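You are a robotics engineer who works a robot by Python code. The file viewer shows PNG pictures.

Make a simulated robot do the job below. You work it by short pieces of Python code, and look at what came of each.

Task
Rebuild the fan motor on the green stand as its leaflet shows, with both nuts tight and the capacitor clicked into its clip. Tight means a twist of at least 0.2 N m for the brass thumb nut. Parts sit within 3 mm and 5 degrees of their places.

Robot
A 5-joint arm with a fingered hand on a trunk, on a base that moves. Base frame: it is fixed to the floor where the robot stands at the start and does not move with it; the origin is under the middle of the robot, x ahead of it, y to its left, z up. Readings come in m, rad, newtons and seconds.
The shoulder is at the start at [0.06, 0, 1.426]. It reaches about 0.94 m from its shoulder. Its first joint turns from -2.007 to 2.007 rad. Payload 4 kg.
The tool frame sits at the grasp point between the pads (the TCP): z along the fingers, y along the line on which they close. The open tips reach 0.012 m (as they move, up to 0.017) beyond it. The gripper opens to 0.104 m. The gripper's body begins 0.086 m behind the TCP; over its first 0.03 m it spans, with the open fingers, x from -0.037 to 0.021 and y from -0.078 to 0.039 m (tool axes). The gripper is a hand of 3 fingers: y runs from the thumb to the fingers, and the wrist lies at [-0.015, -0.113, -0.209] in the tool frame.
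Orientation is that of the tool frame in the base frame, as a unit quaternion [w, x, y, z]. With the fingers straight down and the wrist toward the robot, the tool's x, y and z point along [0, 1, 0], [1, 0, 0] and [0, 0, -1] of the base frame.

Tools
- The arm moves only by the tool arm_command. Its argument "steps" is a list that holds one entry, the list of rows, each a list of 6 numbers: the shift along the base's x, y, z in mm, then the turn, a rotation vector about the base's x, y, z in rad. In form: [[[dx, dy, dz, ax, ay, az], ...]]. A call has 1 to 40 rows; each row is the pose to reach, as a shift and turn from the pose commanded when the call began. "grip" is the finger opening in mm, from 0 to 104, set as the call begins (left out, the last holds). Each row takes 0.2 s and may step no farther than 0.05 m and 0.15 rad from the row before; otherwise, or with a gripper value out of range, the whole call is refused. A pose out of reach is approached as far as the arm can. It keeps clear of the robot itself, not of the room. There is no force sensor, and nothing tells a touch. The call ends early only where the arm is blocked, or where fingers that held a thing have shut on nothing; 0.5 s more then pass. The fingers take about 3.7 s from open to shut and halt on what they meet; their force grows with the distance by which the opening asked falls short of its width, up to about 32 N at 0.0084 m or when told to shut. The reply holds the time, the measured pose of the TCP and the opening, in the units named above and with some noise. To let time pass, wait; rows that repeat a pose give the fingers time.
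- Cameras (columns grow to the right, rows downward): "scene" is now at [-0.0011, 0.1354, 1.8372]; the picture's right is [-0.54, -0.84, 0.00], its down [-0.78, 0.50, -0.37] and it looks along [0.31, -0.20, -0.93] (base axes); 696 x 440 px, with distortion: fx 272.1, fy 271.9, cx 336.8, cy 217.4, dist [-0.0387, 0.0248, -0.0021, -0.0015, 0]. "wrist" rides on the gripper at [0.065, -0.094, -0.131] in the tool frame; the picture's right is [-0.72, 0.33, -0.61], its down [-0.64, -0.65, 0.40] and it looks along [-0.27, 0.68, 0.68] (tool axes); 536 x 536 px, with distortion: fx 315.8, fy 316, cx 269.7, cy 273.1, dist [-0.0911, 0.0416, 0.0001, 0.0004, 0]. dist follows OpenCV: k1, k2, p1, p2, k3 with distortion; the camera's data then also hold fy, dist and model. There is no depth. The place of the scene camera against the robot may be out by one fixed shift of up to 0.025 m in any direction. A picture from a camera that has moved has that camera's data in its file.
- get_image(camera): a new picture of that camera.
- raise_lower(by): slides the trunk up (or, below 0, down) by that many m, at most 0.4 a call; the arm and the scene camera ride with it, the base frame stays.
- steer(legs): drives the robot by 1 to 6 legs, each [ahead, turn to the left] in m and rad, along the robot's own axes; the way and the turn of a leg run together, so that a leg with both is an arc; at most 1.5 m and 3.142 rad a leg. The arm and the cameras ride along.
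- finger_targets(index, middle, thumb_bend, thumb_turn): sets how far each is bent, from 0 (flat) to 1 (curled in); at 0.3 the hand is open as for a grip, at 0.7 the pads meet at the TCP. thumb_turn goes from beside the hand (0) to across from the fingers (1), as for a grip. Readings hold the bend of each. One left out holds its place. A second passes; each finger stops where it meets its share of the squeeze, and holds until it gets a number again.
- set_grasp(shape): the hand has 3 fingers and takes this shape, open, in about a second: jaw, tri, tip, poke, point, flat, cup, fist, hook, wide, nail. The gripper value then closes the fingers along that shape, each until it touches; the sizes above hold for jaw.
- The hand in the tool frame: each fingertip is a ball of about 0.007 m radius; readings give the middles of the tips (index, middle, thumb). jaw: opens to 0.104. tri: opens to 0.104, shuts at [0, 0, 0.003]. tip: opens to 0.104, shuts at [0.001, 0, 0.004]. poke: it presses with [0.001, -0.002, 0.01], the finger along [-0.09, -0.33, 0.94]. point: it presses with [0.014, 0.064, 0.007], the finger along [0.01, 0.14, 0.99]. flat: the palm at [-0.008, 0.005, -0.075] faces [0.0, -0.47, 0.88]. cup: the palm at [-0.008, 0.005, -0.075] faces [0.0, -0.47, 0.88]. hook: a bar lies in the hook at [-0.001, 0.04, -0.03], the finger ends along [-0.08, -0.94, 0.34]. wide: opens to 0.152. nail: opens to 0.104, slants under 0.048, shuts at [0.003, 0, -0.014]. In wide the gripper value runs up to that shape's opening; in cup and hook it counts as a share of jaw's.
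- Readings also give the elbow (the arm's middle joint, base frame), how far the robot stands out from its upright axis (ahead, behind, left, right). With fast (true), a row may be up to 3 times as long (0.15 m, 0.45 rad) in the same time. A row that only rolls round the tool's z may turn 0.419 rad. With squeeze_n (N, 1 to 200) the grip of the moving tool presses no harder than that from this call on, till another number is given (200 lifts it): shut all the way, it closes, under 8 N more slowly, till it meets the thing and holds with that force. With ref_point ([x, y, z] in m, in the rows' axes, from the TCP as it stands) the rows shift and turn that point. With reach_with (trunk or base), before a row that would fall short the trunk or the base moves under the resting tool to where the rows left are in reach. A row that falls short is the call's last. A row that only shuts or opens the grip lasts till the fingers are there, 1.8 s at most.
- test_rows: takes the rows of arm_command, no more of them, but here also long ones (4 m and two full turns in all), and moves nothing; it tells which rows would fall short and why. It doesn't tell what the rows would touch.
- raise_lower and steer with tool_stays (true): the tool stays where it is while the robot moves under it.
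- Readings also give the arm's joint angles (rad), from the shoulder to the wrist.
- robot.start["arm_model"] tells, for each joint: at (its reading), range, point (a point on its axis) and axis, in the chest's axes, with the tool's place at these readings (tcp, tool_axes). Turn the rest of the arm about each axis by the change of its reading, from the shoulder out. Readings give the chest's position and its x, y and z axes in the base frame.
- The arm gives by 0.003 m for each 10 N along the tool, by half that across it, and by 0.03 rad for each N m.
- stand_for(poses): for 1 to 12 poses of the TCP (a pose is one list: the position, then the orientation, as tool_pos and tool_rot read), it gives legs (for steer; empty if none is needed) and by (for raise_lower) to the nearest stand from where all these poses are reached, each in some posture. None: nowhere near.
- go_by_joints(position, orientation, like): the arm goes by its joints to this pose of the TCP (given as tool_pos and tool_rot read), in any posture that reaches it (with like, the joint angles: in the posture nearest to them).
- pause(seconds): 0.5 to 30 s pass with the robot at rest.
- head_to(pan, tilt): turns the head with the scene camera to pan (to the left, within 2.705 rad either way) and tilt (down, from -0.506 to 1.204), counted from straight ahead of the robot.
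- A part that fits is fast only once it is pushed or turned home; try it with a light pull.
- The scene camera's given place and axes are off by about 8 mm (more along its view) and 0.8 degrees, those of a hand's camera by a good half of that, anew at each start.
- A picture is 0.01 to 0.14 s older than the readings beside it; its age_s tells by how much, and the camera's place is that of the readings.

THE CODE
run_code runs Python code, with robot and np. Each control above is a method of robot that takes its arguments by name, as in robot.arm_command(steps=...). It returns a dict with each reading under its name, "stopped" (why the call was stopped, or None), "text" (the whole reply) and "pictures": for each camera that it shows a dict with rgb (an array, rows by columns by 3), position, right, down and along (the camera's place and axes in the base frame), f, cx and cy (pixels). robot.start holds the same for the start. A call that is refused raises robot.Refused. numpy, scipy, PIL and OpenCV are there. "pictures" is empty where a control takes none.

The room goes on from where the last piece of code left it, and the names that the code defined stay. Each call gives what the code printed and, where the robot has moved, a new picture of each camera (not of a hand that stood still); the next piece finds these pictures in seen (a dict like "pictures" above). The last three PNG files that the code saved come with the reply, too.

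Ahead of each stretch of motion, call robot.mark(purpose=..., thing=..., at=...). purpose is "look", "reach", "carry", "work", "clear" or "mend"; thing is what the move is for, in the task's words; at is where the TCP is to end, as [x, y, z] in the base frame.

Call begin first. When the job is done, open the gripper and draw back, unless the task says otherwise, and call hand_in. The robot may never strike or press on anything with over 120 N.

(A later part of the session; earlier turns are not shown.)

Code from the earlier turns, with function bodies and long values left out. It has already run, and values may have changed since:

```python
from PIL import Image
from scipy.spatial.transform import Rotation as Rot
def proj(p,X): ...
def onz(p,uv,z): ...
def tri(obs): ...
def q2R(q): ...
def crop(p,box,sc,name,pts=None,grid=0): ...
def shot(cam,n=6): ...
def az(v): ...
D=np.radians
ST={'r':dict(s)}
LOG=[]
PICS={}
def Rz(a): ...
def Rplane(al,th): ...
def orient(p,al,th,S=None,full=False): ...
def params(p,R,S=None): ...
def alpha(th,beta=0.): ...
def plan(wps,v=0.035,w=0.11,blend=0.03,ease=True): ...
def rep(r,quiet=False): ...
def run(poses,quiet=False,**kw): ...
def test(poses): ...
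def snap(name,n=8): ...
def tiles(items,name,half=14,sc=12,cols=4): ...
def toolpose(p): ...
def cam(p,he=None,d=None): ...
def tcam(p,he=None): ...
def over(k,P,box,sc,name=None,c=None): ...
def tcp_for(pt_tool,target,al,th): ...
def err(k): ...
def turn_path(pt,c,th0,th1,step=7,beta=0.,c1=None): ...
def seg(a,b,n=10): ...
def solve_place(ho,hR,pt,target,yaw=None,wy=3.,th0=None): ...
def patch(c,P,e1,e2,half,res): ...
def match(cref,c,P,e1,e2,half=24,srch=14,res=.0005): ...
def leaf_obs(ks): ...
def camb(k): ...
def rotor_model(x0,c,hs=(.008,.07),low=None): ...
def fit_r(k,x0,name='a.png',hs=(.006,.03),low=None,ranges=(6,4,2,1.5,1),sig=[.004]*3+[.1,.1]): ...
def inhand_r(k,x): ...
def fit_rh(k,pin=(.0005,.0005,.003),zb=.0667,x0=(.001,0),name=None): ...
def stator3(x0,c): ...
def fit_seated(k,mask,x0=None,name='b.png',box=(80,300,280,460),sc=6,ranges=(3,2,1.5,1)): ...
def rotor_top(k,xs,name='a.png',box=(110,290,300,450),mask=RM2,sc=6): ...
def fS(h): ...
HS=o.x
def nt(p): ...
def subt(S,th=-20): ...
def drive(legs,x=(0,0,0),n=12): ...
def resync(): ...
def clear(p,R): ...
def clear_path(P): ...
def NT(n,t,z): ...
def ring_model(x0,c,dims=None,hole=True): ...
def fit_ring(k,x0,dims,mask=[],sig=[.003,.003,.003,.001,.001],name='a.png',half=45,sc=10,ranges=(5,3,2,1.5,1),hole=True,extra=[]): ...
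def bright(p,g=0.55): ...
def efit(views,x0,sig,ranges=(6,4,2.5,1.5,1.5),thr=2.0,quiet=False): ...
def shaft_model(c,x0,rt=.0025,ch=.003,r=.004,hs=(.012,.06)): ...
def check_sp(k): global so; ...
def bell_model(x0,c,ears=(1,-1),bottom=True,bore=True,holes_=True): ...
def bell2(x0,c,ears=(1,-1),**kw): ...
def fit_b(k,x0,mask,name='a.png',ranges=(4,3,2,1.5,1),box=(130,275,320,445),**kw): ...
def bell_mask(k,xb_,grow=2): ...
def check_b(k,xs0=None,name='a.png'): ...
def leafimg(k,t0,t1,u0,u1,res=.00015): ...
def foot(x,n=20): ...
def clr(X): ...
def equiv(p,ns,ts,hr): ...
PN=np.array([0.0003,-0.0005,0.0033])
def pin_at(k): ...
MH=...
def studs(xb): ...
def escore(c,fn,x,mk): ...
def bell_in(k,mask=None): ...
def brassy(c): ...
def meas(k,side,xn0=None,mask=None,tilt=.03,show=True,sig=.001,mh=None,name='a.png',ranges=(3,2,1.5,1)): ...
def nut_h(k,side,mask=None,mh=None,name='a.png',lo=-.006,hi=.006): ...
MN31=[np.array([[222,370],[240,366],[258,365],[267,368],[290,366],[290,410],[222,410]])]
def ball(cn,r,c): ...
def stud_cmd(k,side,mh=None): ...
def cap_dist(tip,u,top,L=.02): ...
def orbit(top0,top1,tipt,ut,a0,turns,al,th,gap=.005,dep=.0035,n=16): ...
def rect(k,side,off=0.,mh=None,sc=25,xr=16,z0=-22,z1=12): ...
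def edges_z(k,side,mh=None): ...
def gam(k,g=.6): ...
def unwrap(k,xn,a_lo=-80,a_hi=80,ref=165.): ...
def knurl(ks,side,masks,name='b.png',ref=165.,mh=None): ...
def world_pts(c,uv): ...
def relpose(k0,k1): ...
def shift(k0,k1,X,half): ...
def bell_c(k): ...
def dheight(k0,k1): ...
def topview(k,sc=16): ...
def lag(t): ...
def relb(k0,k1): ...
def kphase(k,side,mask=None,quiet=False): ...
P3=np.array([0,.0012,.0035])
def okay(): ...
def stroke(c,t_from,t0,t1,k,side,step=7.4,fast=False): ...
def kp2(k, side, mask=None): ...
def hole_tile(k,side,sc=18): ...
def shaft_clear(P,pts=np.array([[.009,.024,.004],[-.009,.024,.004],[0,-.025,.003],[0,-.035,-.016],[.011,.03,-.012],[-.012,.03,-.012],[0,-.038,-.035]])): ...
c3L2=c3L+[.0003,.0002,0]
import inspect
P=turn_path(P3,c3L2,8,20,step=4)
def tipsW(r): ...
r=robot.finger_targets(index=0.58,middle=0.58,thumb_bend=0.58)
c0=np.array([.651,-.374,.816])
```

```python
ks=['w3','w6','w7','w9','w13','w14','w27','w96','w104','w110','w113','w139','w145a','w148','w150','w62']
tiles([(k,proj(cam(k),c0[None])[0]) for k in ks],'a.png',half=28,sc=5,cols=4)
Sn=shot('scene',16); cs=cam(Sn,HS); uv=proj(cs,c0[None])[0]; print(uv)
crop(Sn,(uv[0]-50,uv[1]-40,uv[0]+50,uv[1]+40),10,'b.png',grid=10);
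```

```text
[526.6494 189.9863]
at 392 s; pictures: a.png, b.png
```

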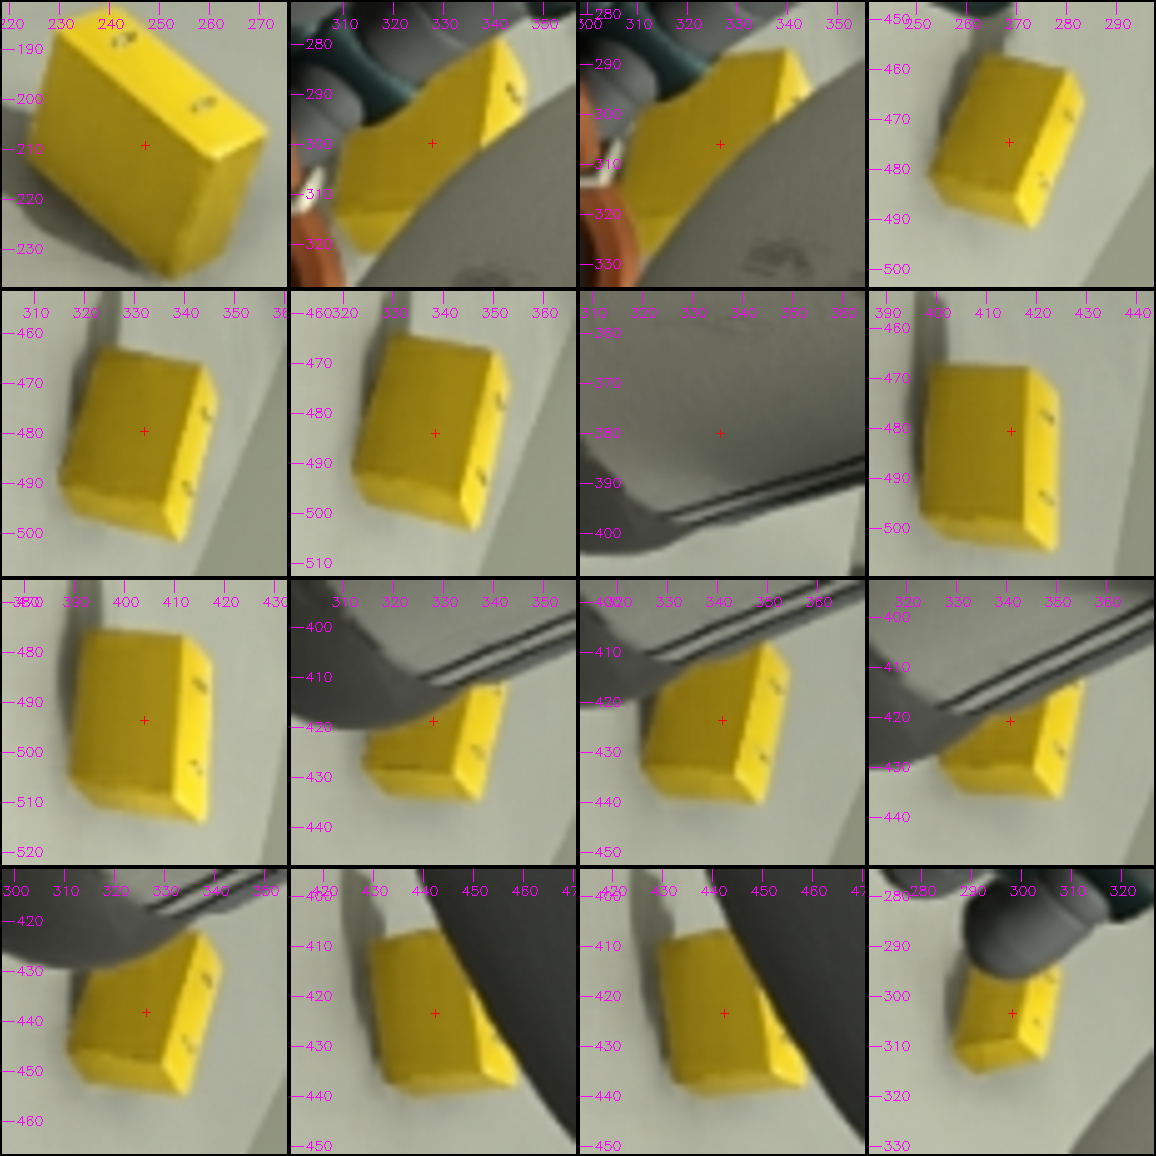

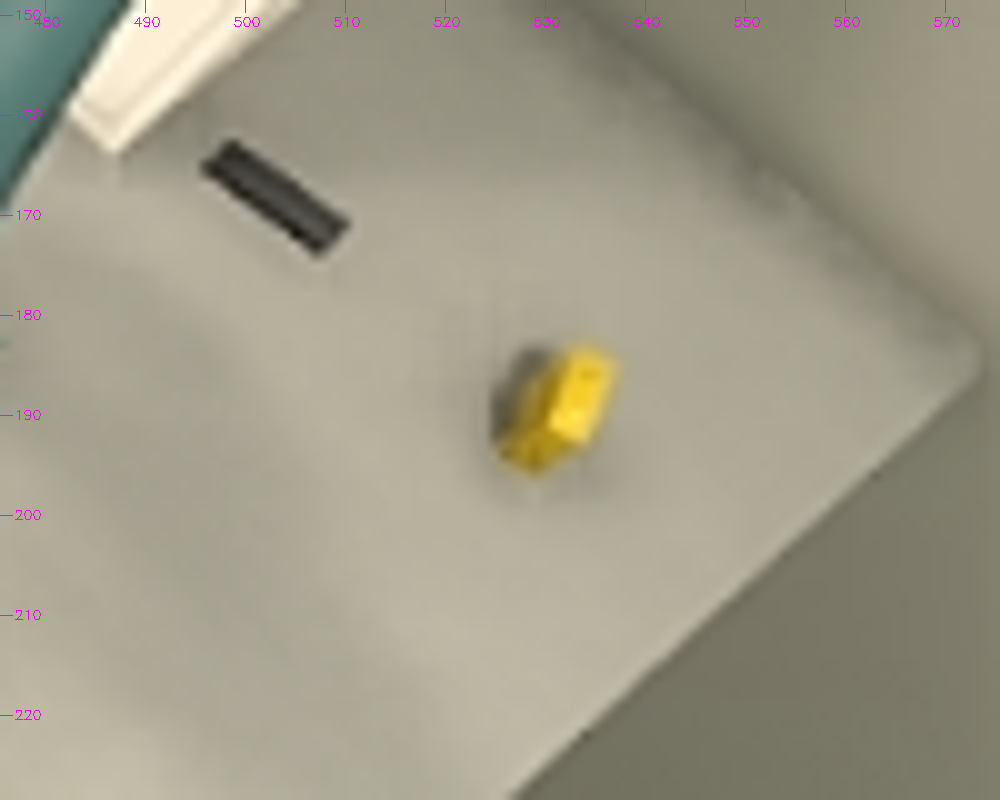

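```python
def box_edges(o,R,dims,c,n=10,skip_bottom=False):
    L,W,H=dims; V=lambda i,j,k:o+R@np.array([i*L/2,j*W/2,(k+1)*H/2])
    ctr=o+R@[0,0,H/2]; h=np.array([L,W,H])/2; cl=R.T@(c['position']-ctr)
    vis=lambda ax,sg:sg*cl[ax]>h[ax]
    E=[]
    for ax in range(3):
        b,d=[a for a in range(3) if a!=ax]
        for sb in(-1,1):
            for sd in(-1,1):
                if skip_bottom and d==2 and sd<0: continue
                if (vis(b,sb) or vis(d,sd)):
                    p=[0,0,0];p[b]=sb;p[d]=sd;q=list(p);p[ax]=-.85;q[ax]=.85
                    E.append(seg(V(*p),V(*q),max(4,int(n*dims[ax]/.03+.2)) if False else [12,5,10][ax]))
    return np.vstack(E)
ks=['w3','w9','w13','w14','w96','w104']
def mkfn(i):
    return lambda x,c: box_edges(x[:3]+x[7+3*i:10+3*i],Rz(x[3]),x[4:7],c)
x0=np.r_[.651,-.374,.802,D(4),.036,.013,.028,np.zeros(3*len(ks))]
NOM=[np.array([[0,0],[1,0],[1,1]])]
print(MH)
xc,sd=efit([(cam(k),mkfn(i),NOM) for i,k in enumerate(ks)],x0,[.01,.01,.003,.3,.005,.005,.005]+[.0015]*(3*len(ks)),ranges=(4,3,2,1.5,1.5))
print(xc[:7],np.degrees(xc[3]),sd[:7]); print((xc[7:]*1000).round(1))
ims=[]
for i,k in enumerate(ks):
    c=cam(k); u,v=proj(c,c0[None])[0]; ims.append(over(k,[mkfn(i)(xc,c)[:,:3]],(int(u)-32,int(v)-32,int(u)+32,int(v)+32),6))
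Image.fromarray(np.vstack([np.hstack(ims[:3]),np.hstack(ims[3:])])).save('a.png')
```

```text
[array([[226, 385],
       [229, 360],
       [234, 355],
       [232, 325],
       [250, 314],
       [275, 285],
       [380, 190],
       [536, 190],
       [536, 530],
       [420, 390],
       [310, 425],
       [270, 410]])]
efit n 459 of 486 med px 0.18
[ 0.6501 -0.3736  0.8023  0.0914  0.0348  0.0129  0.0259] 5.237673088798029 [0.0015 0.0022 0.0014 0.0059 0.0003 0.0002 0.0002]
[ 1.2  0.1  0.5  1.7  0.5 -0.3 -0.9 -0.9 -0.6  1.8  0.6 -0.5 -4.2 -0.9  1.1  0.3  0.5 -0.2]
at 392 s; pictures: a.png
```

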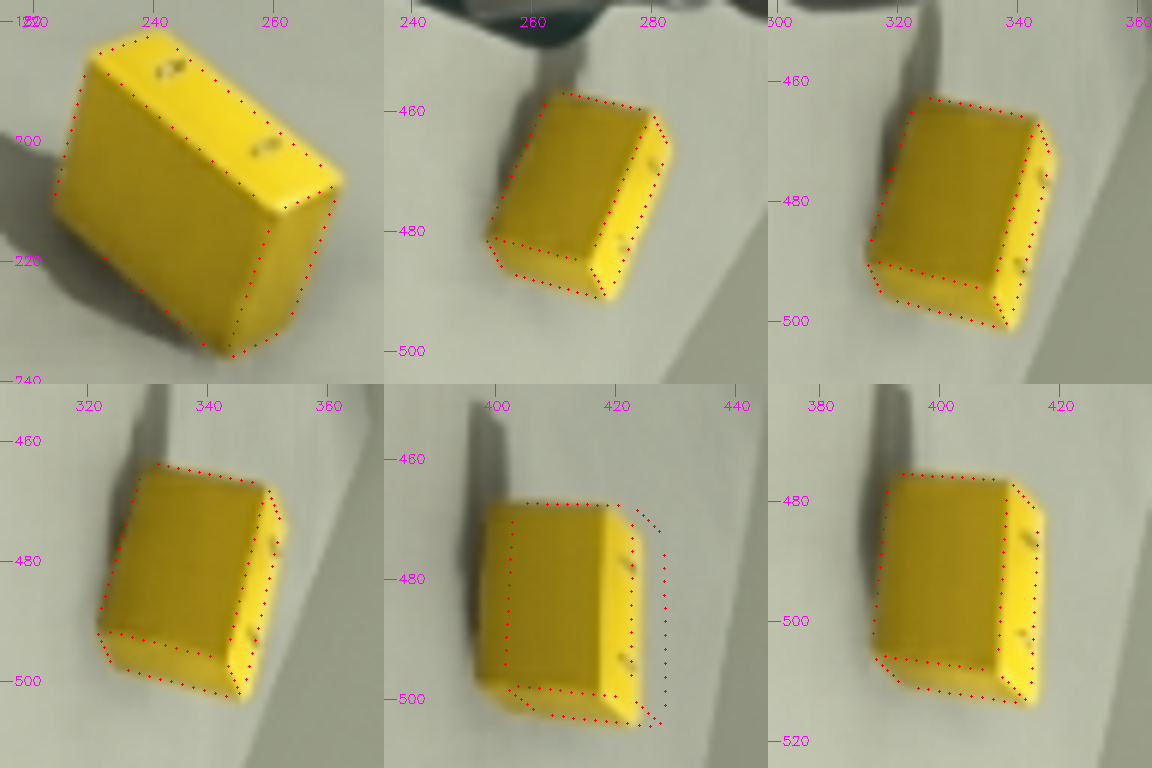

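```python
CAPD=np.array([.035,.013,.026]); capc=np.array([.651,-.3735,.8023]); capaz=5.2
gp=capc+[0,0,.026-.0055]
for th in(-36,-33,-30,-27,0,5,9,12):
    al=alpha(D(th)); p=tcp_for(PN,gp,al,D(th)); R=orient(p,al,D(th)); print(th,p.round(4),'az',round(az(R[:,1]),1),'lean',round(np.degrees(np.arcsin(R[2,0])),1))
clipc=NT(.548,-.0277,.807)
for th in(4.5,7,9,12):
    al=alpha(D(th)); p=tcp_for(PN,clipc+[0,0,.0205],al,D(th)); R=orient(p,al,D(th)); print('clip',th,p.round(4),'az',round(az(R[:,1]),1),'lean',round(np.degrees(np.arcsin(R[2,0])),1))
thc=-30; alc=alpha(D(thc)); ph=tcp_for(PN,gp+[0,0,.04],alc,D(thc))
p0=ST['p']
P=plan([(p0+[0,0,.075],),(NT(.56,.03,.99),alpha(D(8)),D(8)),(NT(.66,-.14,.95),alc,D(thc)),(ph,alc,D(thc))],blend=.02)
test(P); clear_path(P); print(shaft_clear(P))
Q=P[::3]+[P[-1]]+turn_path(PN,gp,thc-1,12,step=3)
test(Q)
```

```text
-36 [ 0.6514 -0.3724  0.8259] az 3.6 lean -23.6
-33 [ 0.6515 -0.3726  0.826 ] az 1.2 lean -21.3
-30 [ 0.6515 -0.3727  0.826 ] az -1.2 lean -19.2
-27 [ 0.6515 -0.3729  0.826 ] az -3.6 lean -17.0
0 [ 0.6513 -0.374   0.8261] az -26.5 lean 0.0
5 [ 0.6512 -0.3742  0.8261] az -30.8 lean 3.0
9 [ 0.6511 -0.3743  0.8261] az -34.2 lean 5.4
12 [ 0.651  -0.3744  0.826 ] az -36.7 lean 7.3
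clip 4.5 [ 0.5204 -0.1755  0.8308] az -16.1 lean 2.7
clip 7 [ 0.5204 -0.1756  0.8308] az -18.3 lean 4.2
clip 9 [ 0.5203 -0.1757  0.8308] az -20.0 lean 5.4
clip 12 [ 0.5202 -0.1758  0.8307] az -22.6 lean 7.3
every row is in reach
fingertips at the last pose, as now bent (base frame): [[0.675, -0.369, 0.86], [0.676, -0.385, 0.866], [0.625, -0.369, 0.862]] 18
{'wall': np.float64(0.117), 'table': np.float64(0.054), 'coil': np.float64(0.596), 'fan': np.float64(0.102)}
[0.029, 0.029, 0.029, 0.032, 0.029, 0.024, 0.037, 0.061, 0.091, 0.12, 0.149, 0.177, 0.199, 0.218, 0.234, 0.246, 0.254, 0.256]
every row is in reach
fingertips at the last pose, as now bent (base frame): [[0.674, -0.384, 0.823], [0.665, -0.398, 0.821], [0.633, -0.355, 0.824]] 22
at 392 s; pictures: scene, wrist
```

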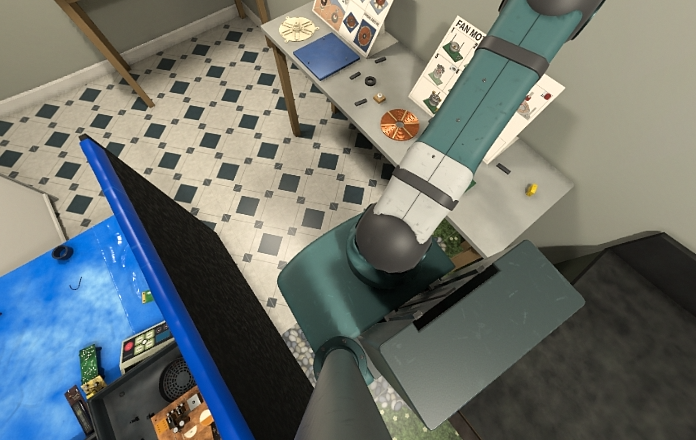

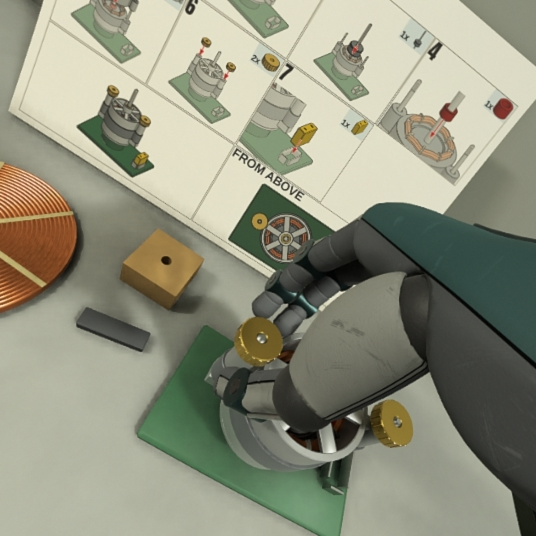

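```python
thc=-33; alc=alpha(D(thc)); pg=tcp_for(PN,gp,alc,D(thc)); Rg_=orient(pg,alc,D(thc)); ph=pg-Rg_[:,2]*.04
P=plan([(p0+[0,0,.075],),(NT(.56,.03,.99),alpha(D(8)),D(8)),(pg-Rg_[:,2]*.11,alc,D(thc)),(ph,alc,D(thc))],blend=.02)
clear_path(P); print(min(shaft_clear(P)),len(P))
robot.mark(purpose='reach',thing='capacitor',at=[float(x) for x in pg])
r=run(P,grip=80)
r=robot.set_grasp(shape='tip'); rep(r); print(r['fingertips'])
snap('w154',12); crop(PICS['w154'],(150,250,370,470),4,'a.png',grid=20);
```

```text
{'wall': np.float64(0.123), 'table': np.float64(0.051), 'coil': np.float64(0.596), 'fan': np.float64(0.081)}
0.025 17
t 395.3 stop None pos [0.6509, -0.3586, 0.8636] err mm [-0.3 -0.6  0.4] rot err deg [-0.26  0.28  0.46] w 0.0794 bend [0.4, 0.39, 0.4, 0.99] q [1.625, 1.169, 0.0, 1.457, 0.0, -0.213, -0.585] chest [0.0247, -0.1442, 1.2554]
   joints allow a turn about the tool's z of [0.0, 0.0]
t 396.5 stop None pos [0.6507, -0.3585, 0.8639] err mm [-0.5 -0.5  0.7] rot err deg [-0.26  0.28  0.46] w 0.0961 bend [0.31, 0.92, 0.33, 0.98] q [1.623, 1.168, 0.0, 1.459, 0.0, -0.215, -0.585] chest [0.0246, -0.1442, 1.2554]
[[-0.0001, 0.057, 0.0025], [-0.0087, -0.0037, -0.0452], [0.0004, -0.0594, 0.0023]]
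at 403 s; pictures: scene, wrist, a.png
```

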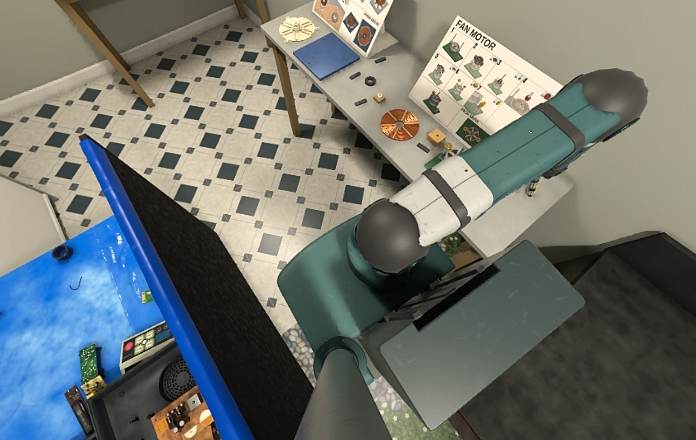

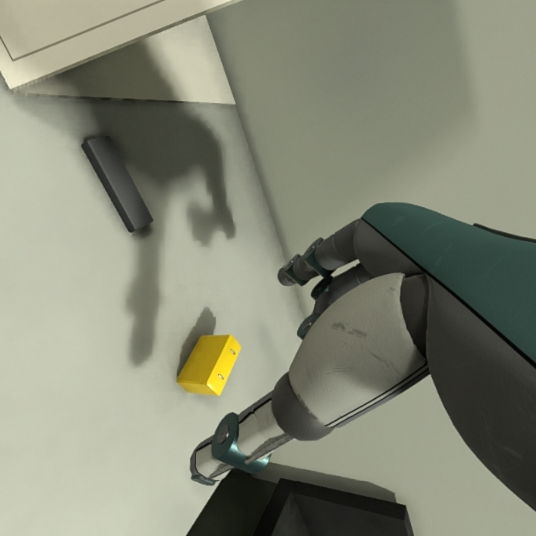

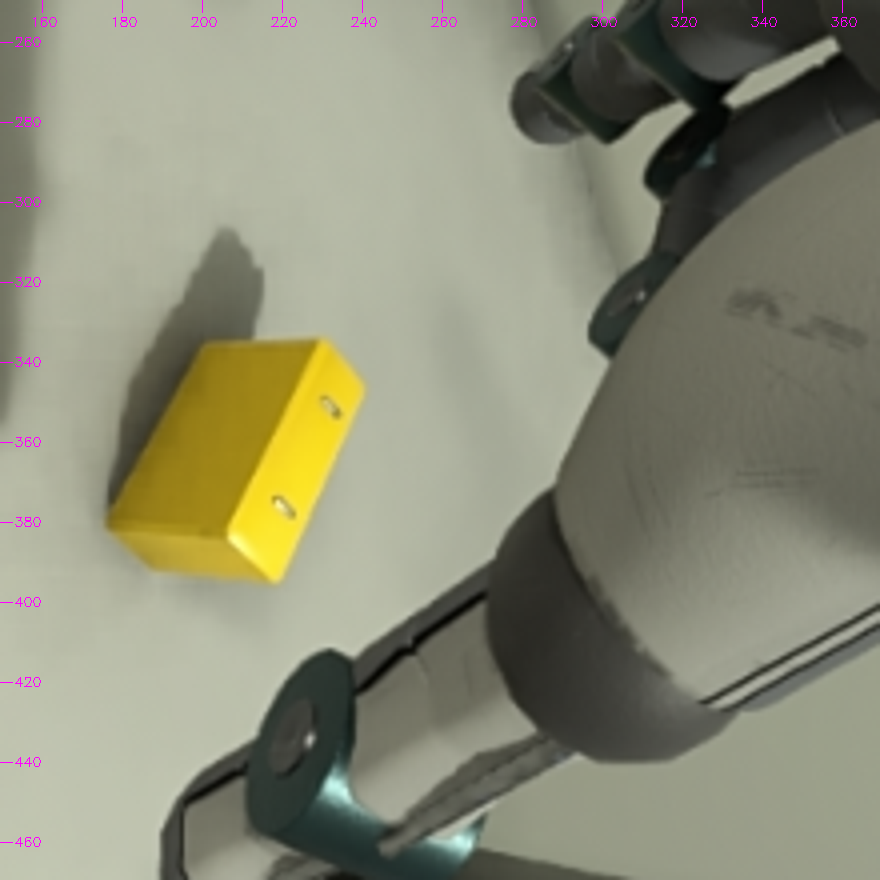

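```python
def cap_table(k,mask=NOM,x0=None,name='a.png'):
    c=cam(k); fn=lambda x,c:box_edges(x[:3],Rz(x[3]),x[4:7],c)
    x0=np.r_[capc,D(capaz),CAPD] if x0 is None else x0
    x,sd=efit([(c,fn,mask)],x0,[.005,.005,.001,.2,.0005,.0005,.0005],ranges=(4,3,2,1.5,1.5))
    u,v=proj(c,x[None,:3]+[0,0,.013])[0]; over(k,[fn(x,c)[:,:3]],(int(u)-60,int(v)-60,int(u)+60,int(v)+60),8,name)
    print(x.round(4),round(np.degrees(x[3]),1),sd.round(4)); return x
x=cap_table('w154')
print(toolpose(PICS['w154']),PICS['w154']['cp'])
```

```text
efit n 81 of 81 med px 0.3
[ 0.65   -0.3738  0.8023  0.1181  0.0349  0.0131  0.0261] 6.8 [0.0005 0.0007 0.0009 0.0063 0.0002 0.0002 0.0002]
(array([ 0.6521, -0.3579,  0.8632]), array([[-0.047 ,  0.9988,  0.0119],
       [ 0.9294,  0.0481, -0.3659],
       [-0.366 , -0.0061, -0.9306]])) [ 0.6512 -0.358   0.8632]
at 403 s; pictures: a.png
```

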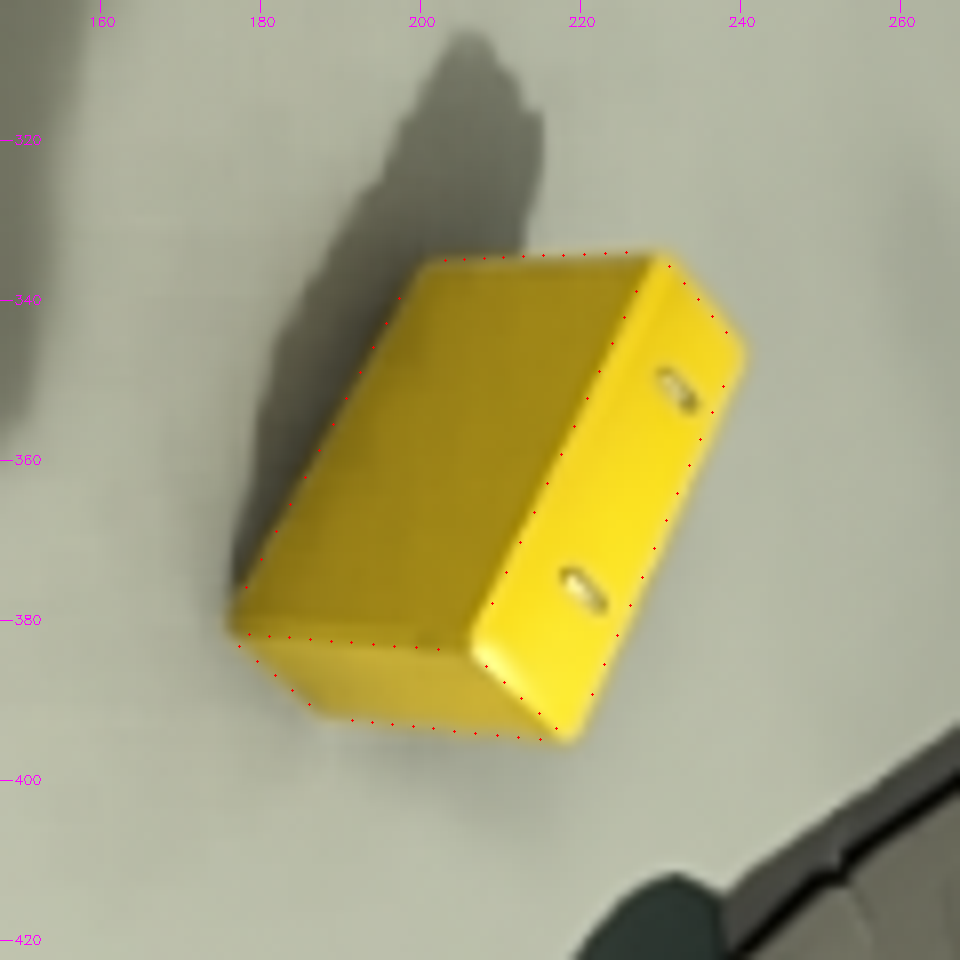

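```python
gp=np.array([.6492,-.3739,.8023+.026-.0048]); pg=tcp_for(PN,gp,alc,D(thc))
robot.mark(purpose='reach',thing='capacitor',at=[float(x) for x in pg])
P=plan([(pg,alc,D(thc))],v=.0065); print(len(P))
r=run(P,grip=42); print(r['fingertips'])
snap('w155',12); crop(PICS['w155'],(190,280,330,420),7,'a.png',grid=20); err('w155')
```

```text
8
t 405.2 stop None pos [0.6501, -0.3736, 0.8257] err mm [ 0.4 -0.6 -1. ] rot err deg [0.06 0.34 0.19] w 0.0416 bend [0.53, 0.93, 0.54, 1.0] q [1.646, 1.272, 0.0, 1.365, 0.0, -0.223, -0.581] chest [0.0245, -0.1442, 1.2554]
   joints allow a turn about the tool's z of [0.0, 0.0]
[[-0.0002, 0.0284, 0.0045], [-0.0095, -0.0036, -0.0476], [0.0004, -0.0286, 0.0032]]
w155 true-cmd mm [ 0.43 -0.37  0.27] deg [0.09 0.46 0.15]
at 406 s; pictures: scene, wrist, a.png
```

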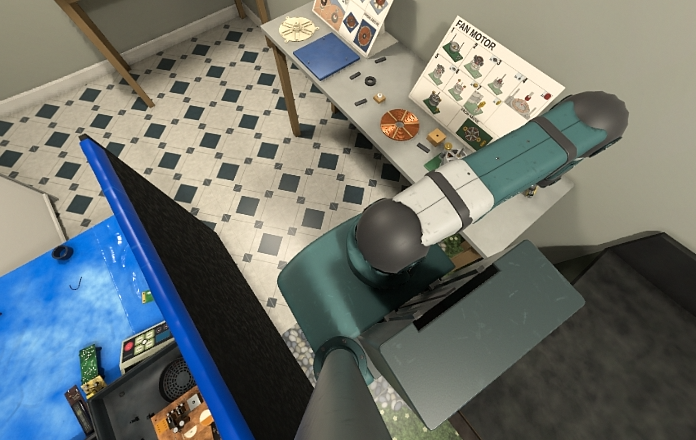

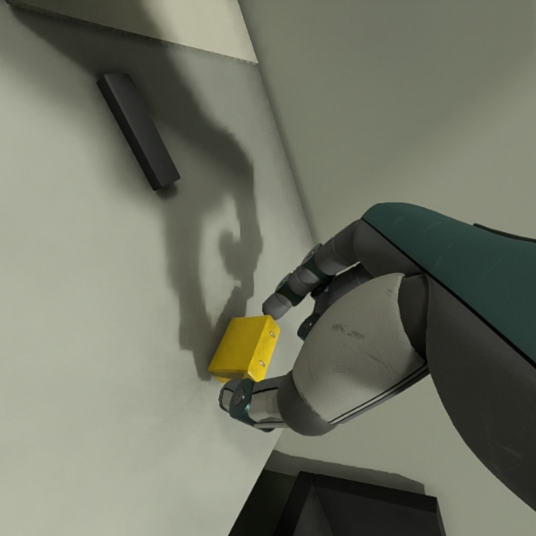

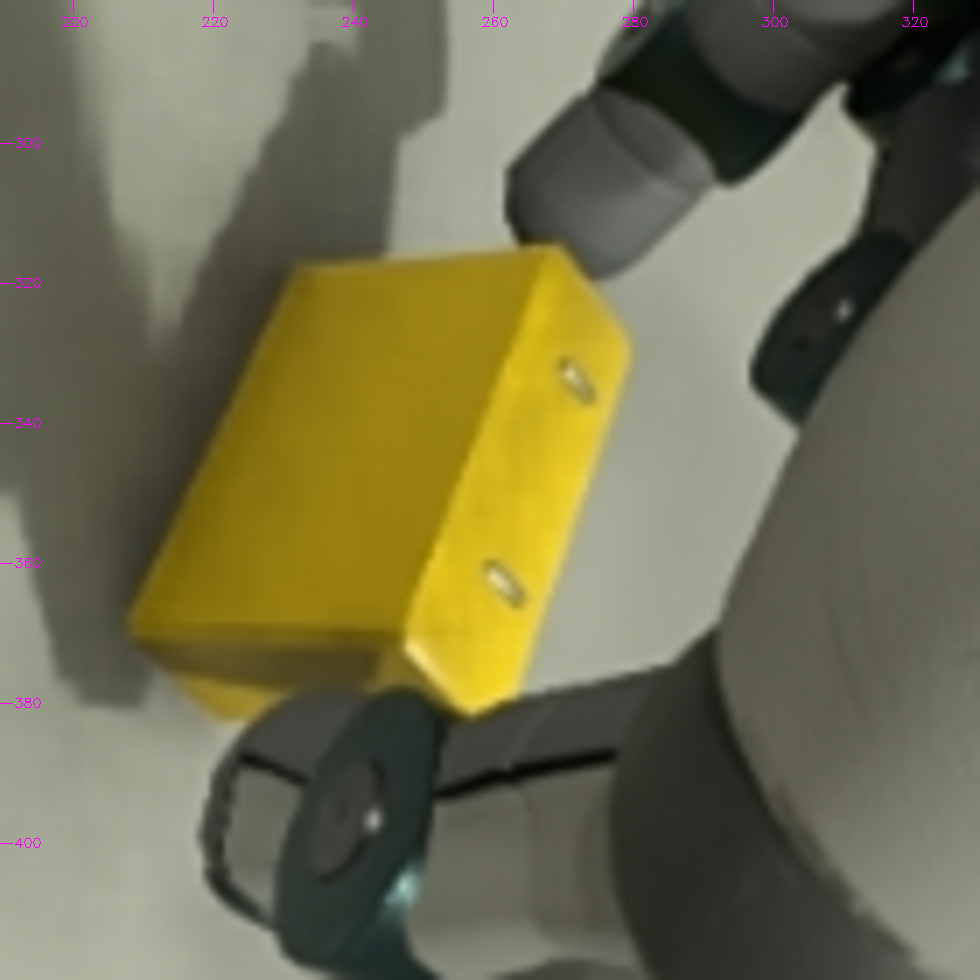

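```python
MC=[np.array([[215,400],[224,381],[236,376],[252,376],[254,382],[266,378],[300,365],[300,430],[220,430]])]
x=cap_table('w155',MC,x0=np.r_[.650,-.3738,.8023,D(6),CAPD])
def tips_in_cap(k,o,R):
    a_,R_=toolpose(PICS[k]); T=a_+np.array(PICS[k]['r']['fingertips'])[[0,2]]@R_.T
    print('tips in cap frame (along, left, up) mm',(((T-o)@R)*1000).round(1).tolist())
tips_in_cap('w155',x[:3],Rz(x[3]))
c=tcam('w155'); T=np.array(PICS['w155']['r']['fingertips'])[[0,2]]
pts=[]
for t_ in T:
    d=t_-c['position']; d/=np.linalg.norm(d); u=np.cross(d,[0,0,1]); u/=np.linalg.norm(u); v=np.cross(d,u)
    pts+= [t_+.007*(np.cos(a)*u+np.sin(a)*v) for a in np.linspace(0,2*np.pi,40)]+[t_]
crop(c,(190,280,330,420),7,'b.png',pts=proj(c,np.array(pts)),grid=20);
```

```text
efit n 69 of 81 med px 0.39
[ 0.6478 -0.3756  0.8027  0.0673  0.0349  0.0137  0.0261] 3.9 [0.0006 0.0007 0.0008 0.0063 0.0003 0.0002 0.0002]
tips in cap frame (along, left, up) mm [[30.7, -1.0, 19.9], [-26.2, 2.6, 21.4]]
at 406 s; pictures: a.png, b.png
```

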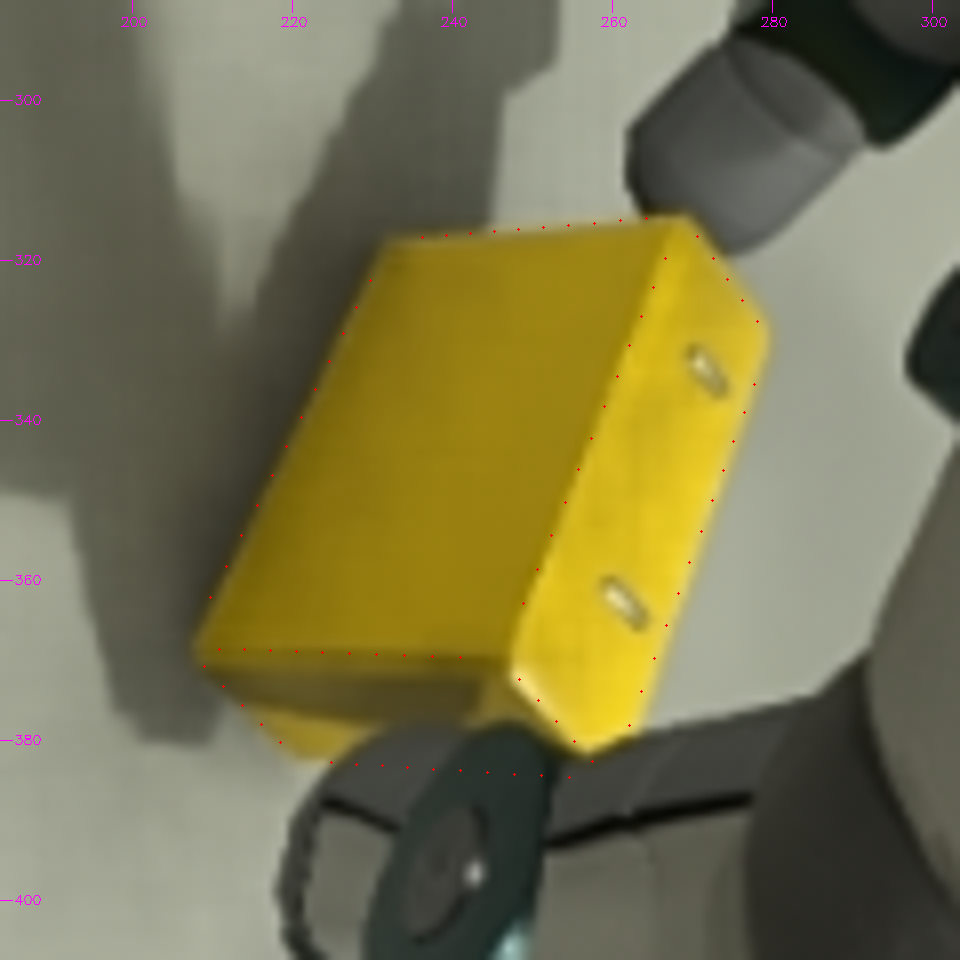

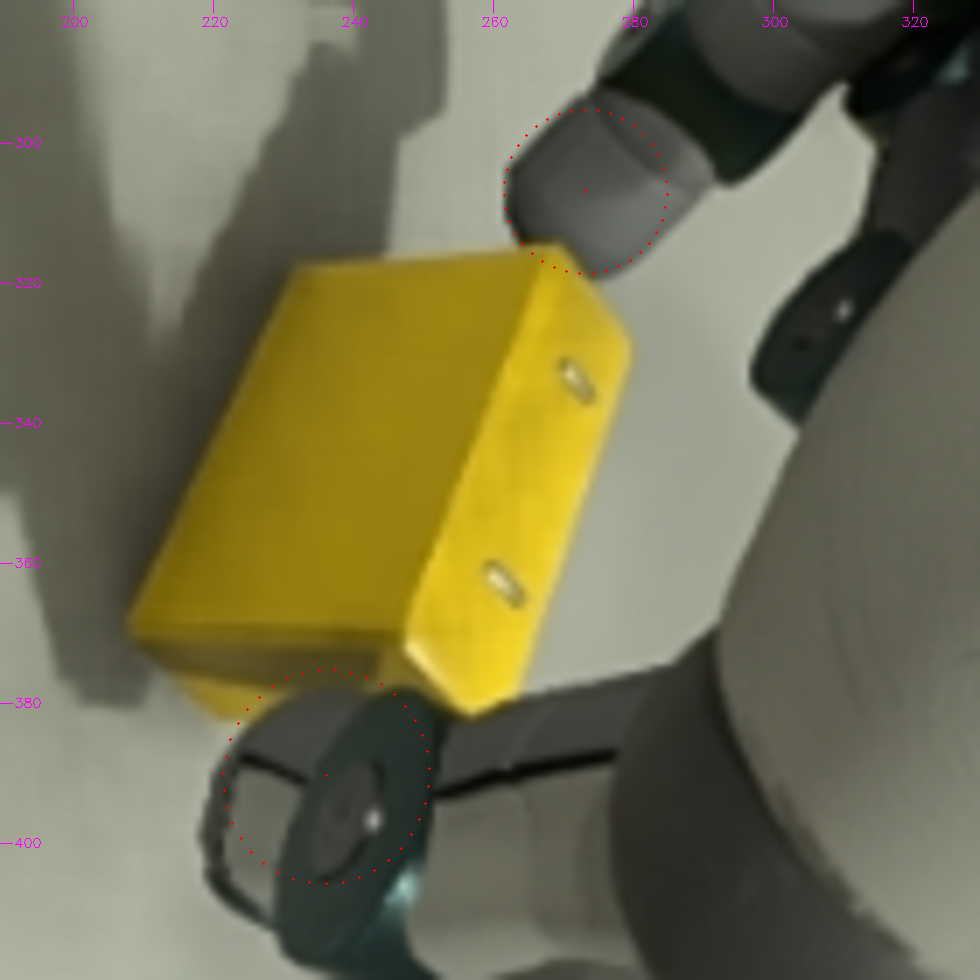

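```python
gp=gp+[-.001,-.0005,0]; pg=tcp_for(PN,gp,alc,D(thc))
robot.mark(purpose='reach',thing='capacitor',at=[float(x) for x in pg])
r=run([(pg,orient(pg,alc,D(thc)))],grip=0,squeeze_n=3); print(r['fingertips'])
snap('w156',10); err('w156')
MC=[np.array([[215,400],[224,376],[236,368],[254,368],[258,376],[266,372],[300,360],[300,430],[220,430]])]
x=cap_table('w156',MC,x0=np.r_[.649,-.375,.8023,D(5),CAPD]); tips_in_cap('w156',x[:3],Rz(x[3]))
```

```text
t 406.9 stop None pos [0.6479, -0.3746, 0.8271] err mm [-0.8 -1.1  0.4] rot err deg [-0.16  0.4   0.17] w 0.0296 bend [0.56, 0.93, 0.59, 1.0] q [1.648, 1.269, 0.0, 1.37, 0.0, -0.225, -0.581] chest [0.0246, -0.1442, 1.2554]
   joints allow a turn about the tool's z of [0.0, 0.0]
[[-0.0001, 0.0248, 0.0038], [-0.0095, -0.0036, -0.0476], [0.0005, -0.0234, 0.0038]]
w156 true-cmd mm [ 0.61 -1.49  0.81] deg [-0.09  0.35  0.16]
efit n 62 of 81 med px 0.2
[ 0.6477 -0.3762  0.803   0.0802  0.035   0.0133  0.0267] 4.6 [0.0006 0.0007 0.0008 0.0063 0.0003 0.0002 0.0002]
tips in cap frame (along, left, up) mm [[26.3, -1.8, 20.8], [-21.7, 1.5, 20.9]]
at 412 s; pictures: scene, wrist, a.png
```

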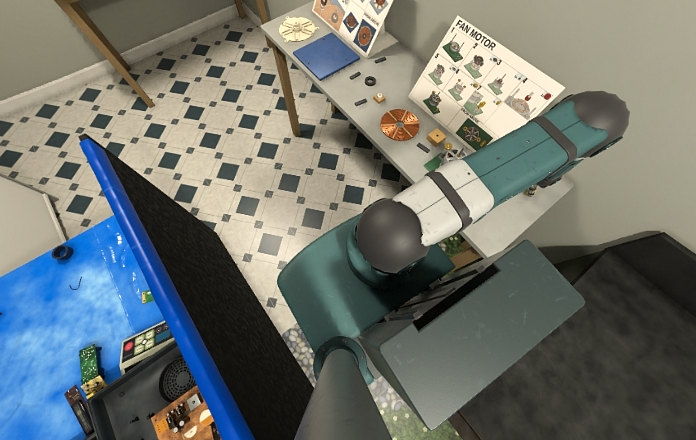

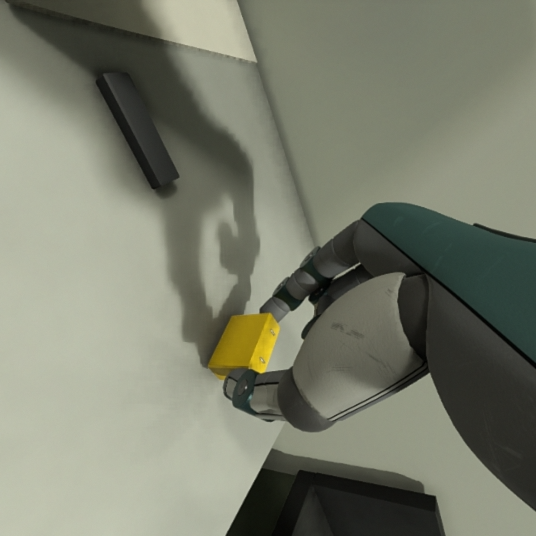

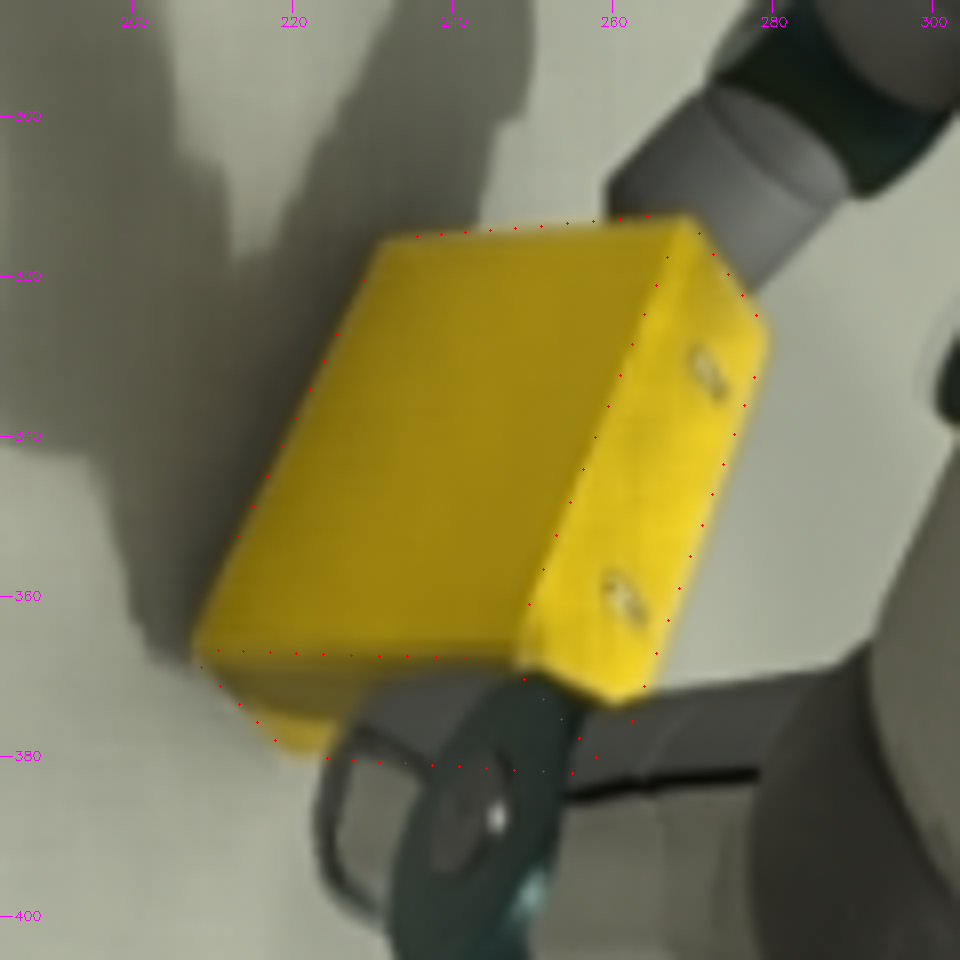

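```python
def fresh():
    r=robot.get_image(camera='wrist'); 
    if 'fingertips' in r: ST['r']={k:v for k,v in r.items() if k!='pictures'}; print(r['t'],r['width'],r['bend'],r['fingertips'])
    else: print(r['text'])
fresh()
snap('w157',12); err('w157')
x=cap_table('w157',MC,x0=np.r_[.649,-.375,.8023,D(5),CAPD]); tips_in_cap('w157',x[:3],Rz(x[3]))
```

```text
taken
w157 true-cmd mm [ 0.63 -1.47  0.81] deg [-0.09  0.35  0.16]
efit n 56 of 81 med px 0.21
[ 0.648  -0.3765  0.8027  0.072   0.0352  0.012   0.0266] 4.1 [0.0006 0.0007 0.0008 0.0067 0.0003 0.0002 0.0002]
tips in cap frame (along, left, up) mm [[26.1, -1.3, 21.2], [-22.0, 1.7, 21.3]]
at 421 s; pictures: a.png
```

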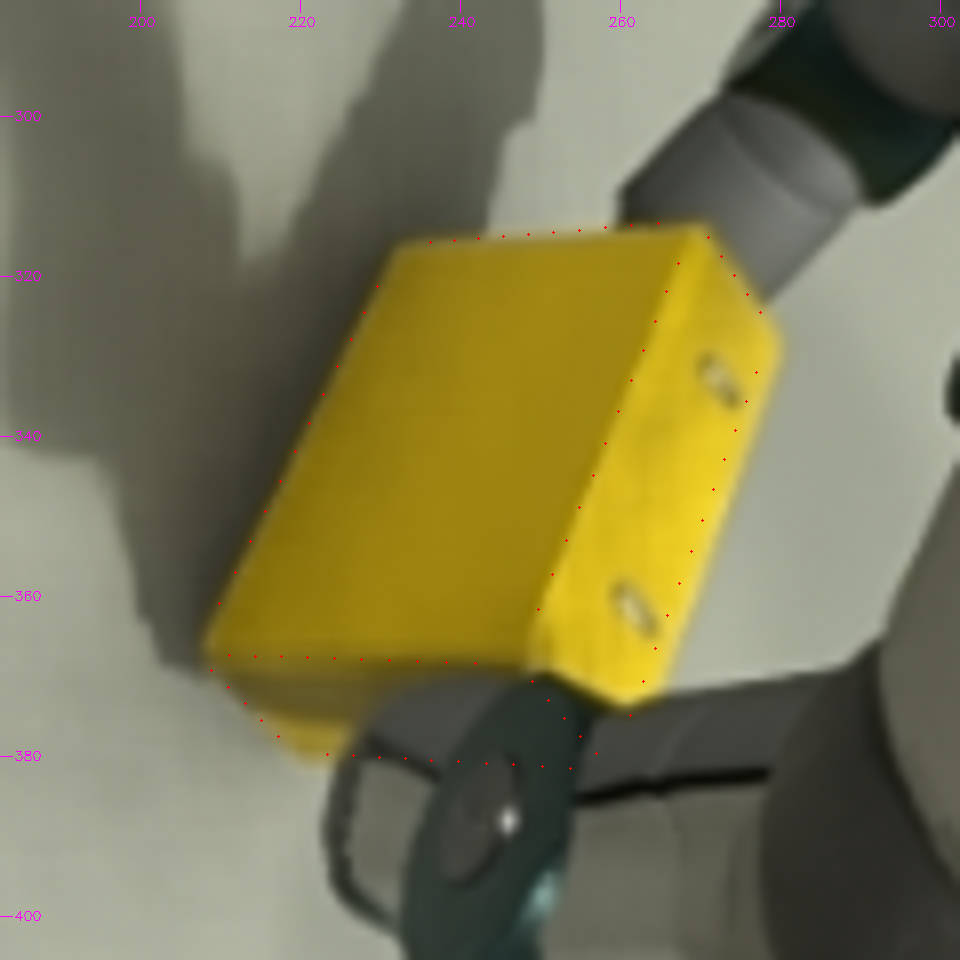

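```python
def cap6(k,x0,mask=None,name='a.png',sig=[.003,.003,.002,.2,.05,.2],ranges=(4,3,2,1.5,1.5),dims=None,search=True):
    c=cam(k); mask=MC if mask is None else mask; dims=CAPD if dims is None else dims
    # x: point on the pinch line (21 mm above the base), roll, pitch, yaw
    RR=lambda x:Rot.from_euler('xyz',x[3:6]).as_matrix()
    fn=lambda x,c:box_edges(x[:3]-RR(x)@[0,0,.021],RR(x),dims,c)
    x0=np.array(x0,float)
    if search:
        best=max(((escore(c,fn,x0+np.r_[a*c['right']+b*c['down'],D(ro),0,0],mask),a,b,ro) for a in np.arange(-.003,.0031,.001) for b in np.arange(-.003,.0031,.001) for ro in range(-24,25,4)))
        x0=x0+np.r_[best[1]*c['right']+best[2]*c['down'],D(best[3]),0,0]
    x,sd=efit([(c,fn,mask)],x0,sig,ranges=ranges[1:] if search else ranges)
    u,v=proj(c,x[None,:3]-[0,0,.008])[0]
    if name: over(k,[fn(x,c)[:,:3]],(int(u)-60,int(v)-60,int(u)+60,int(v)+60),8,name)
    print(k,x[:3].round(4),'roll,pitch,yaw',np.degrees(x[3:]).round(1),'sd',(sd[:3]*1000).round(1),np.degrees(sd[3:]).round(1)); tips_in_cap(k,x[:3]-RR(x)@[0,0,.021],RR(x))
    return x
P=turn_path(PN,gp+[0,0,-.0006],-33,-12,step=4.2,c1=gp+[0,0,-.0015])
robot.mark(purpose='carry',thing='capacitor',at=[float(x) for x in P[-1][0]])
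r=run(P); print(r['fingertips'])
snap('w158',8); err('w158')
a_,R_=toolpose(PICS['w158']); x=cap6('w158',np.r_[pin_at('w158')-R_[:,1]*.001,0,0,D(az(R_[:,1])+3)])
```

```text
t 422.6 stop None pos [0.6498, -0.3745, 0.8264] err mm [ 1.1 -0.1  1.1] rot err deg [-0.22  0.15  0.37] w 0.0327 bend [0.57, 0.97, 0.57, 1.0] q [1.669, 1.279, 0.0, 1.306, 0.0, -0.099, -0.216] chest [0.0245, -0.1442, 1.2554]
   joints allow a turn about the tool's z of [0.0, 0.0]
[[0.0002, 0.0232, 0.0043], [-0.009, -0.0034, -0.0528], [-0.001, -0.0241, 0.0031]]
w158 true-cmd mm [2.47 0.25 1.15] deg [-0.06  0.2   0.29]
efit n 59 of 81 med px 0.22
w158 [ 0.648  -0.3732  0.8259] roll,pitch,yaw [  0.5   0.5 -11.8] sd [0.3 0.4 0.5] [0.3 0.7 0.4]
tips in cap frame (along, left, up) mm [[26.4, -2.5, 17.5], [-20.8, 0.1, 18.5]]
at 423 s; pictures: scene, wrist, a.png
```

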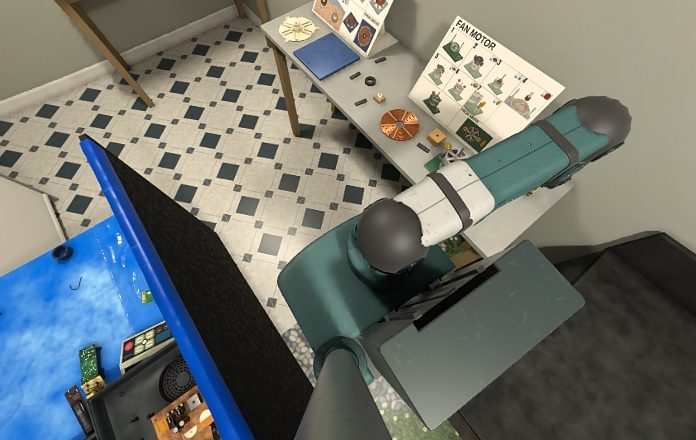

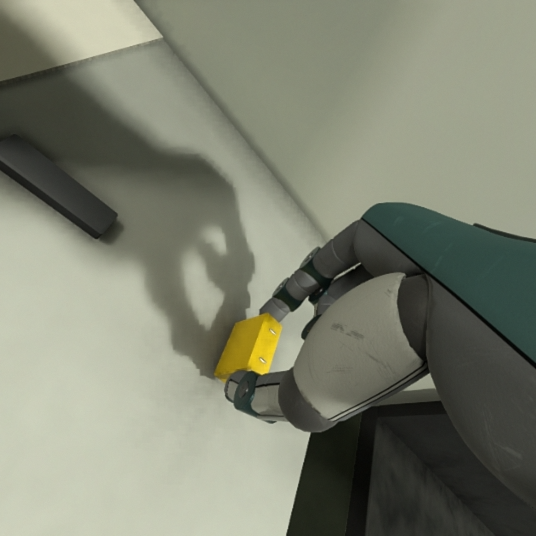

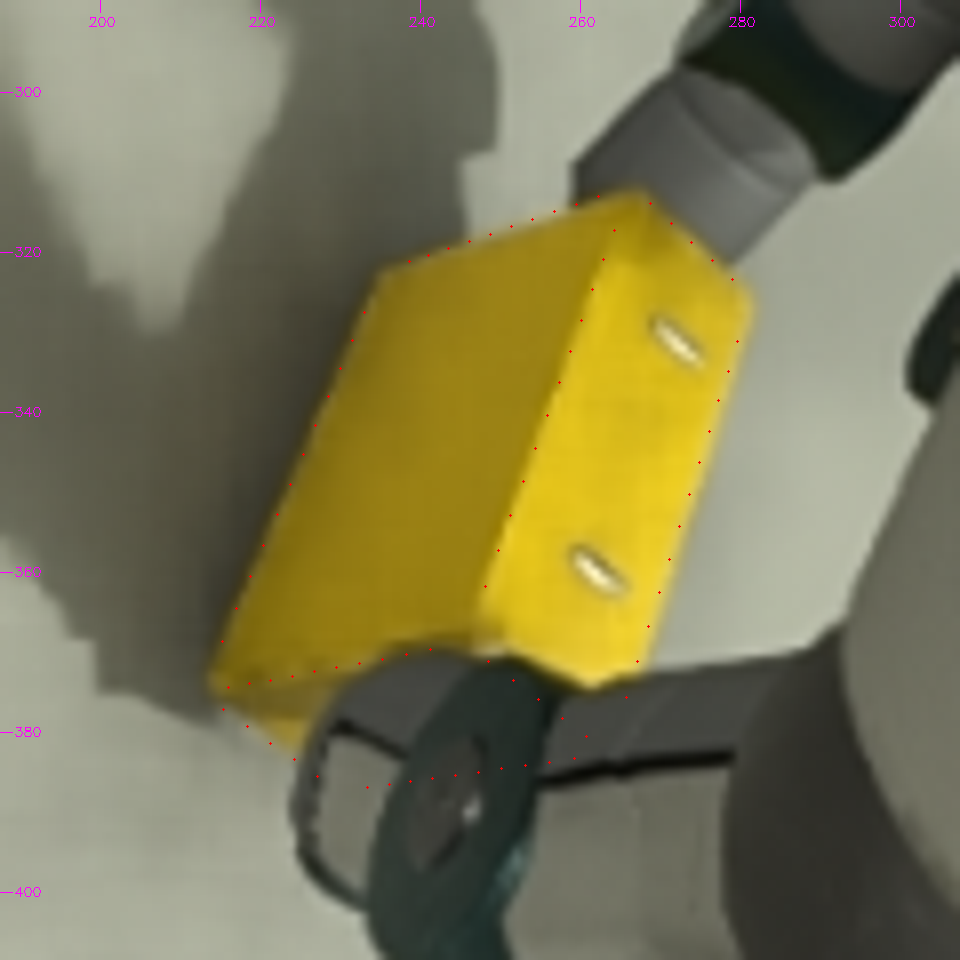

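```python
CAPD=np.array([.036,.0135,.027])
P=turn_path(PN,gp+[0,0,-.0015],-12,9,step=4.2,c1=gp+[0,0,-.0018])
robot.mark(purpose='carry',thing='capacitor',at=[float(x) for x in P[-1][0]])
r=run(P); print(r['fingertips'])
snap('w159',8); err('w159')
a_,R_=toolpose(PICS['w159']); x=cap6('w159',np.r_[pin_at('w159')-R_[:,1]*.001,0,0,D(az(R_[:,1])+3)]); print(az(R_[:,1]))
```

```text
t 424.6 stop None pos [0.6476, -0.3756, 0.8259] err mm [-0.7 -0.4  0.9] rot err deg [-0.23  0.13  0.2 ] w 0.0345 bend [0.57, 0.97, 0.56, 1.0] q [1.689, 1.279, 0.0, 1.321, 0.0, -0.112, 0.152] chest [0.0244, -0.1442, 1.2554]
   joints allow a turn about the tool's z of [0.0, 0.0]
[[0.0002, 0.0232, 0.0043], [-0.009, -0.0034, -0.0528], [0.0016, -0.0237, 0.0031]]
w159 true-cmd mm [ 0.52 -0.09  0.92] deg [-0.05  0.06  0.26]
efit n 56 of 81 med px 0.19
w159 [ 0.647  -0.3742  0.8233] roll,pitch,yaw [  9.1   0.8 -30.5] sd [0.2 0.4 0.6] [0.3 0.9 0.3]
tips in cap frame (along, left, up) mm [[25.3, -1.1, 19.8], [-21.4, 3.2, 19.9]]
-34.09301907910469
at 428 s; pictures: scene, wrist, a.png
```

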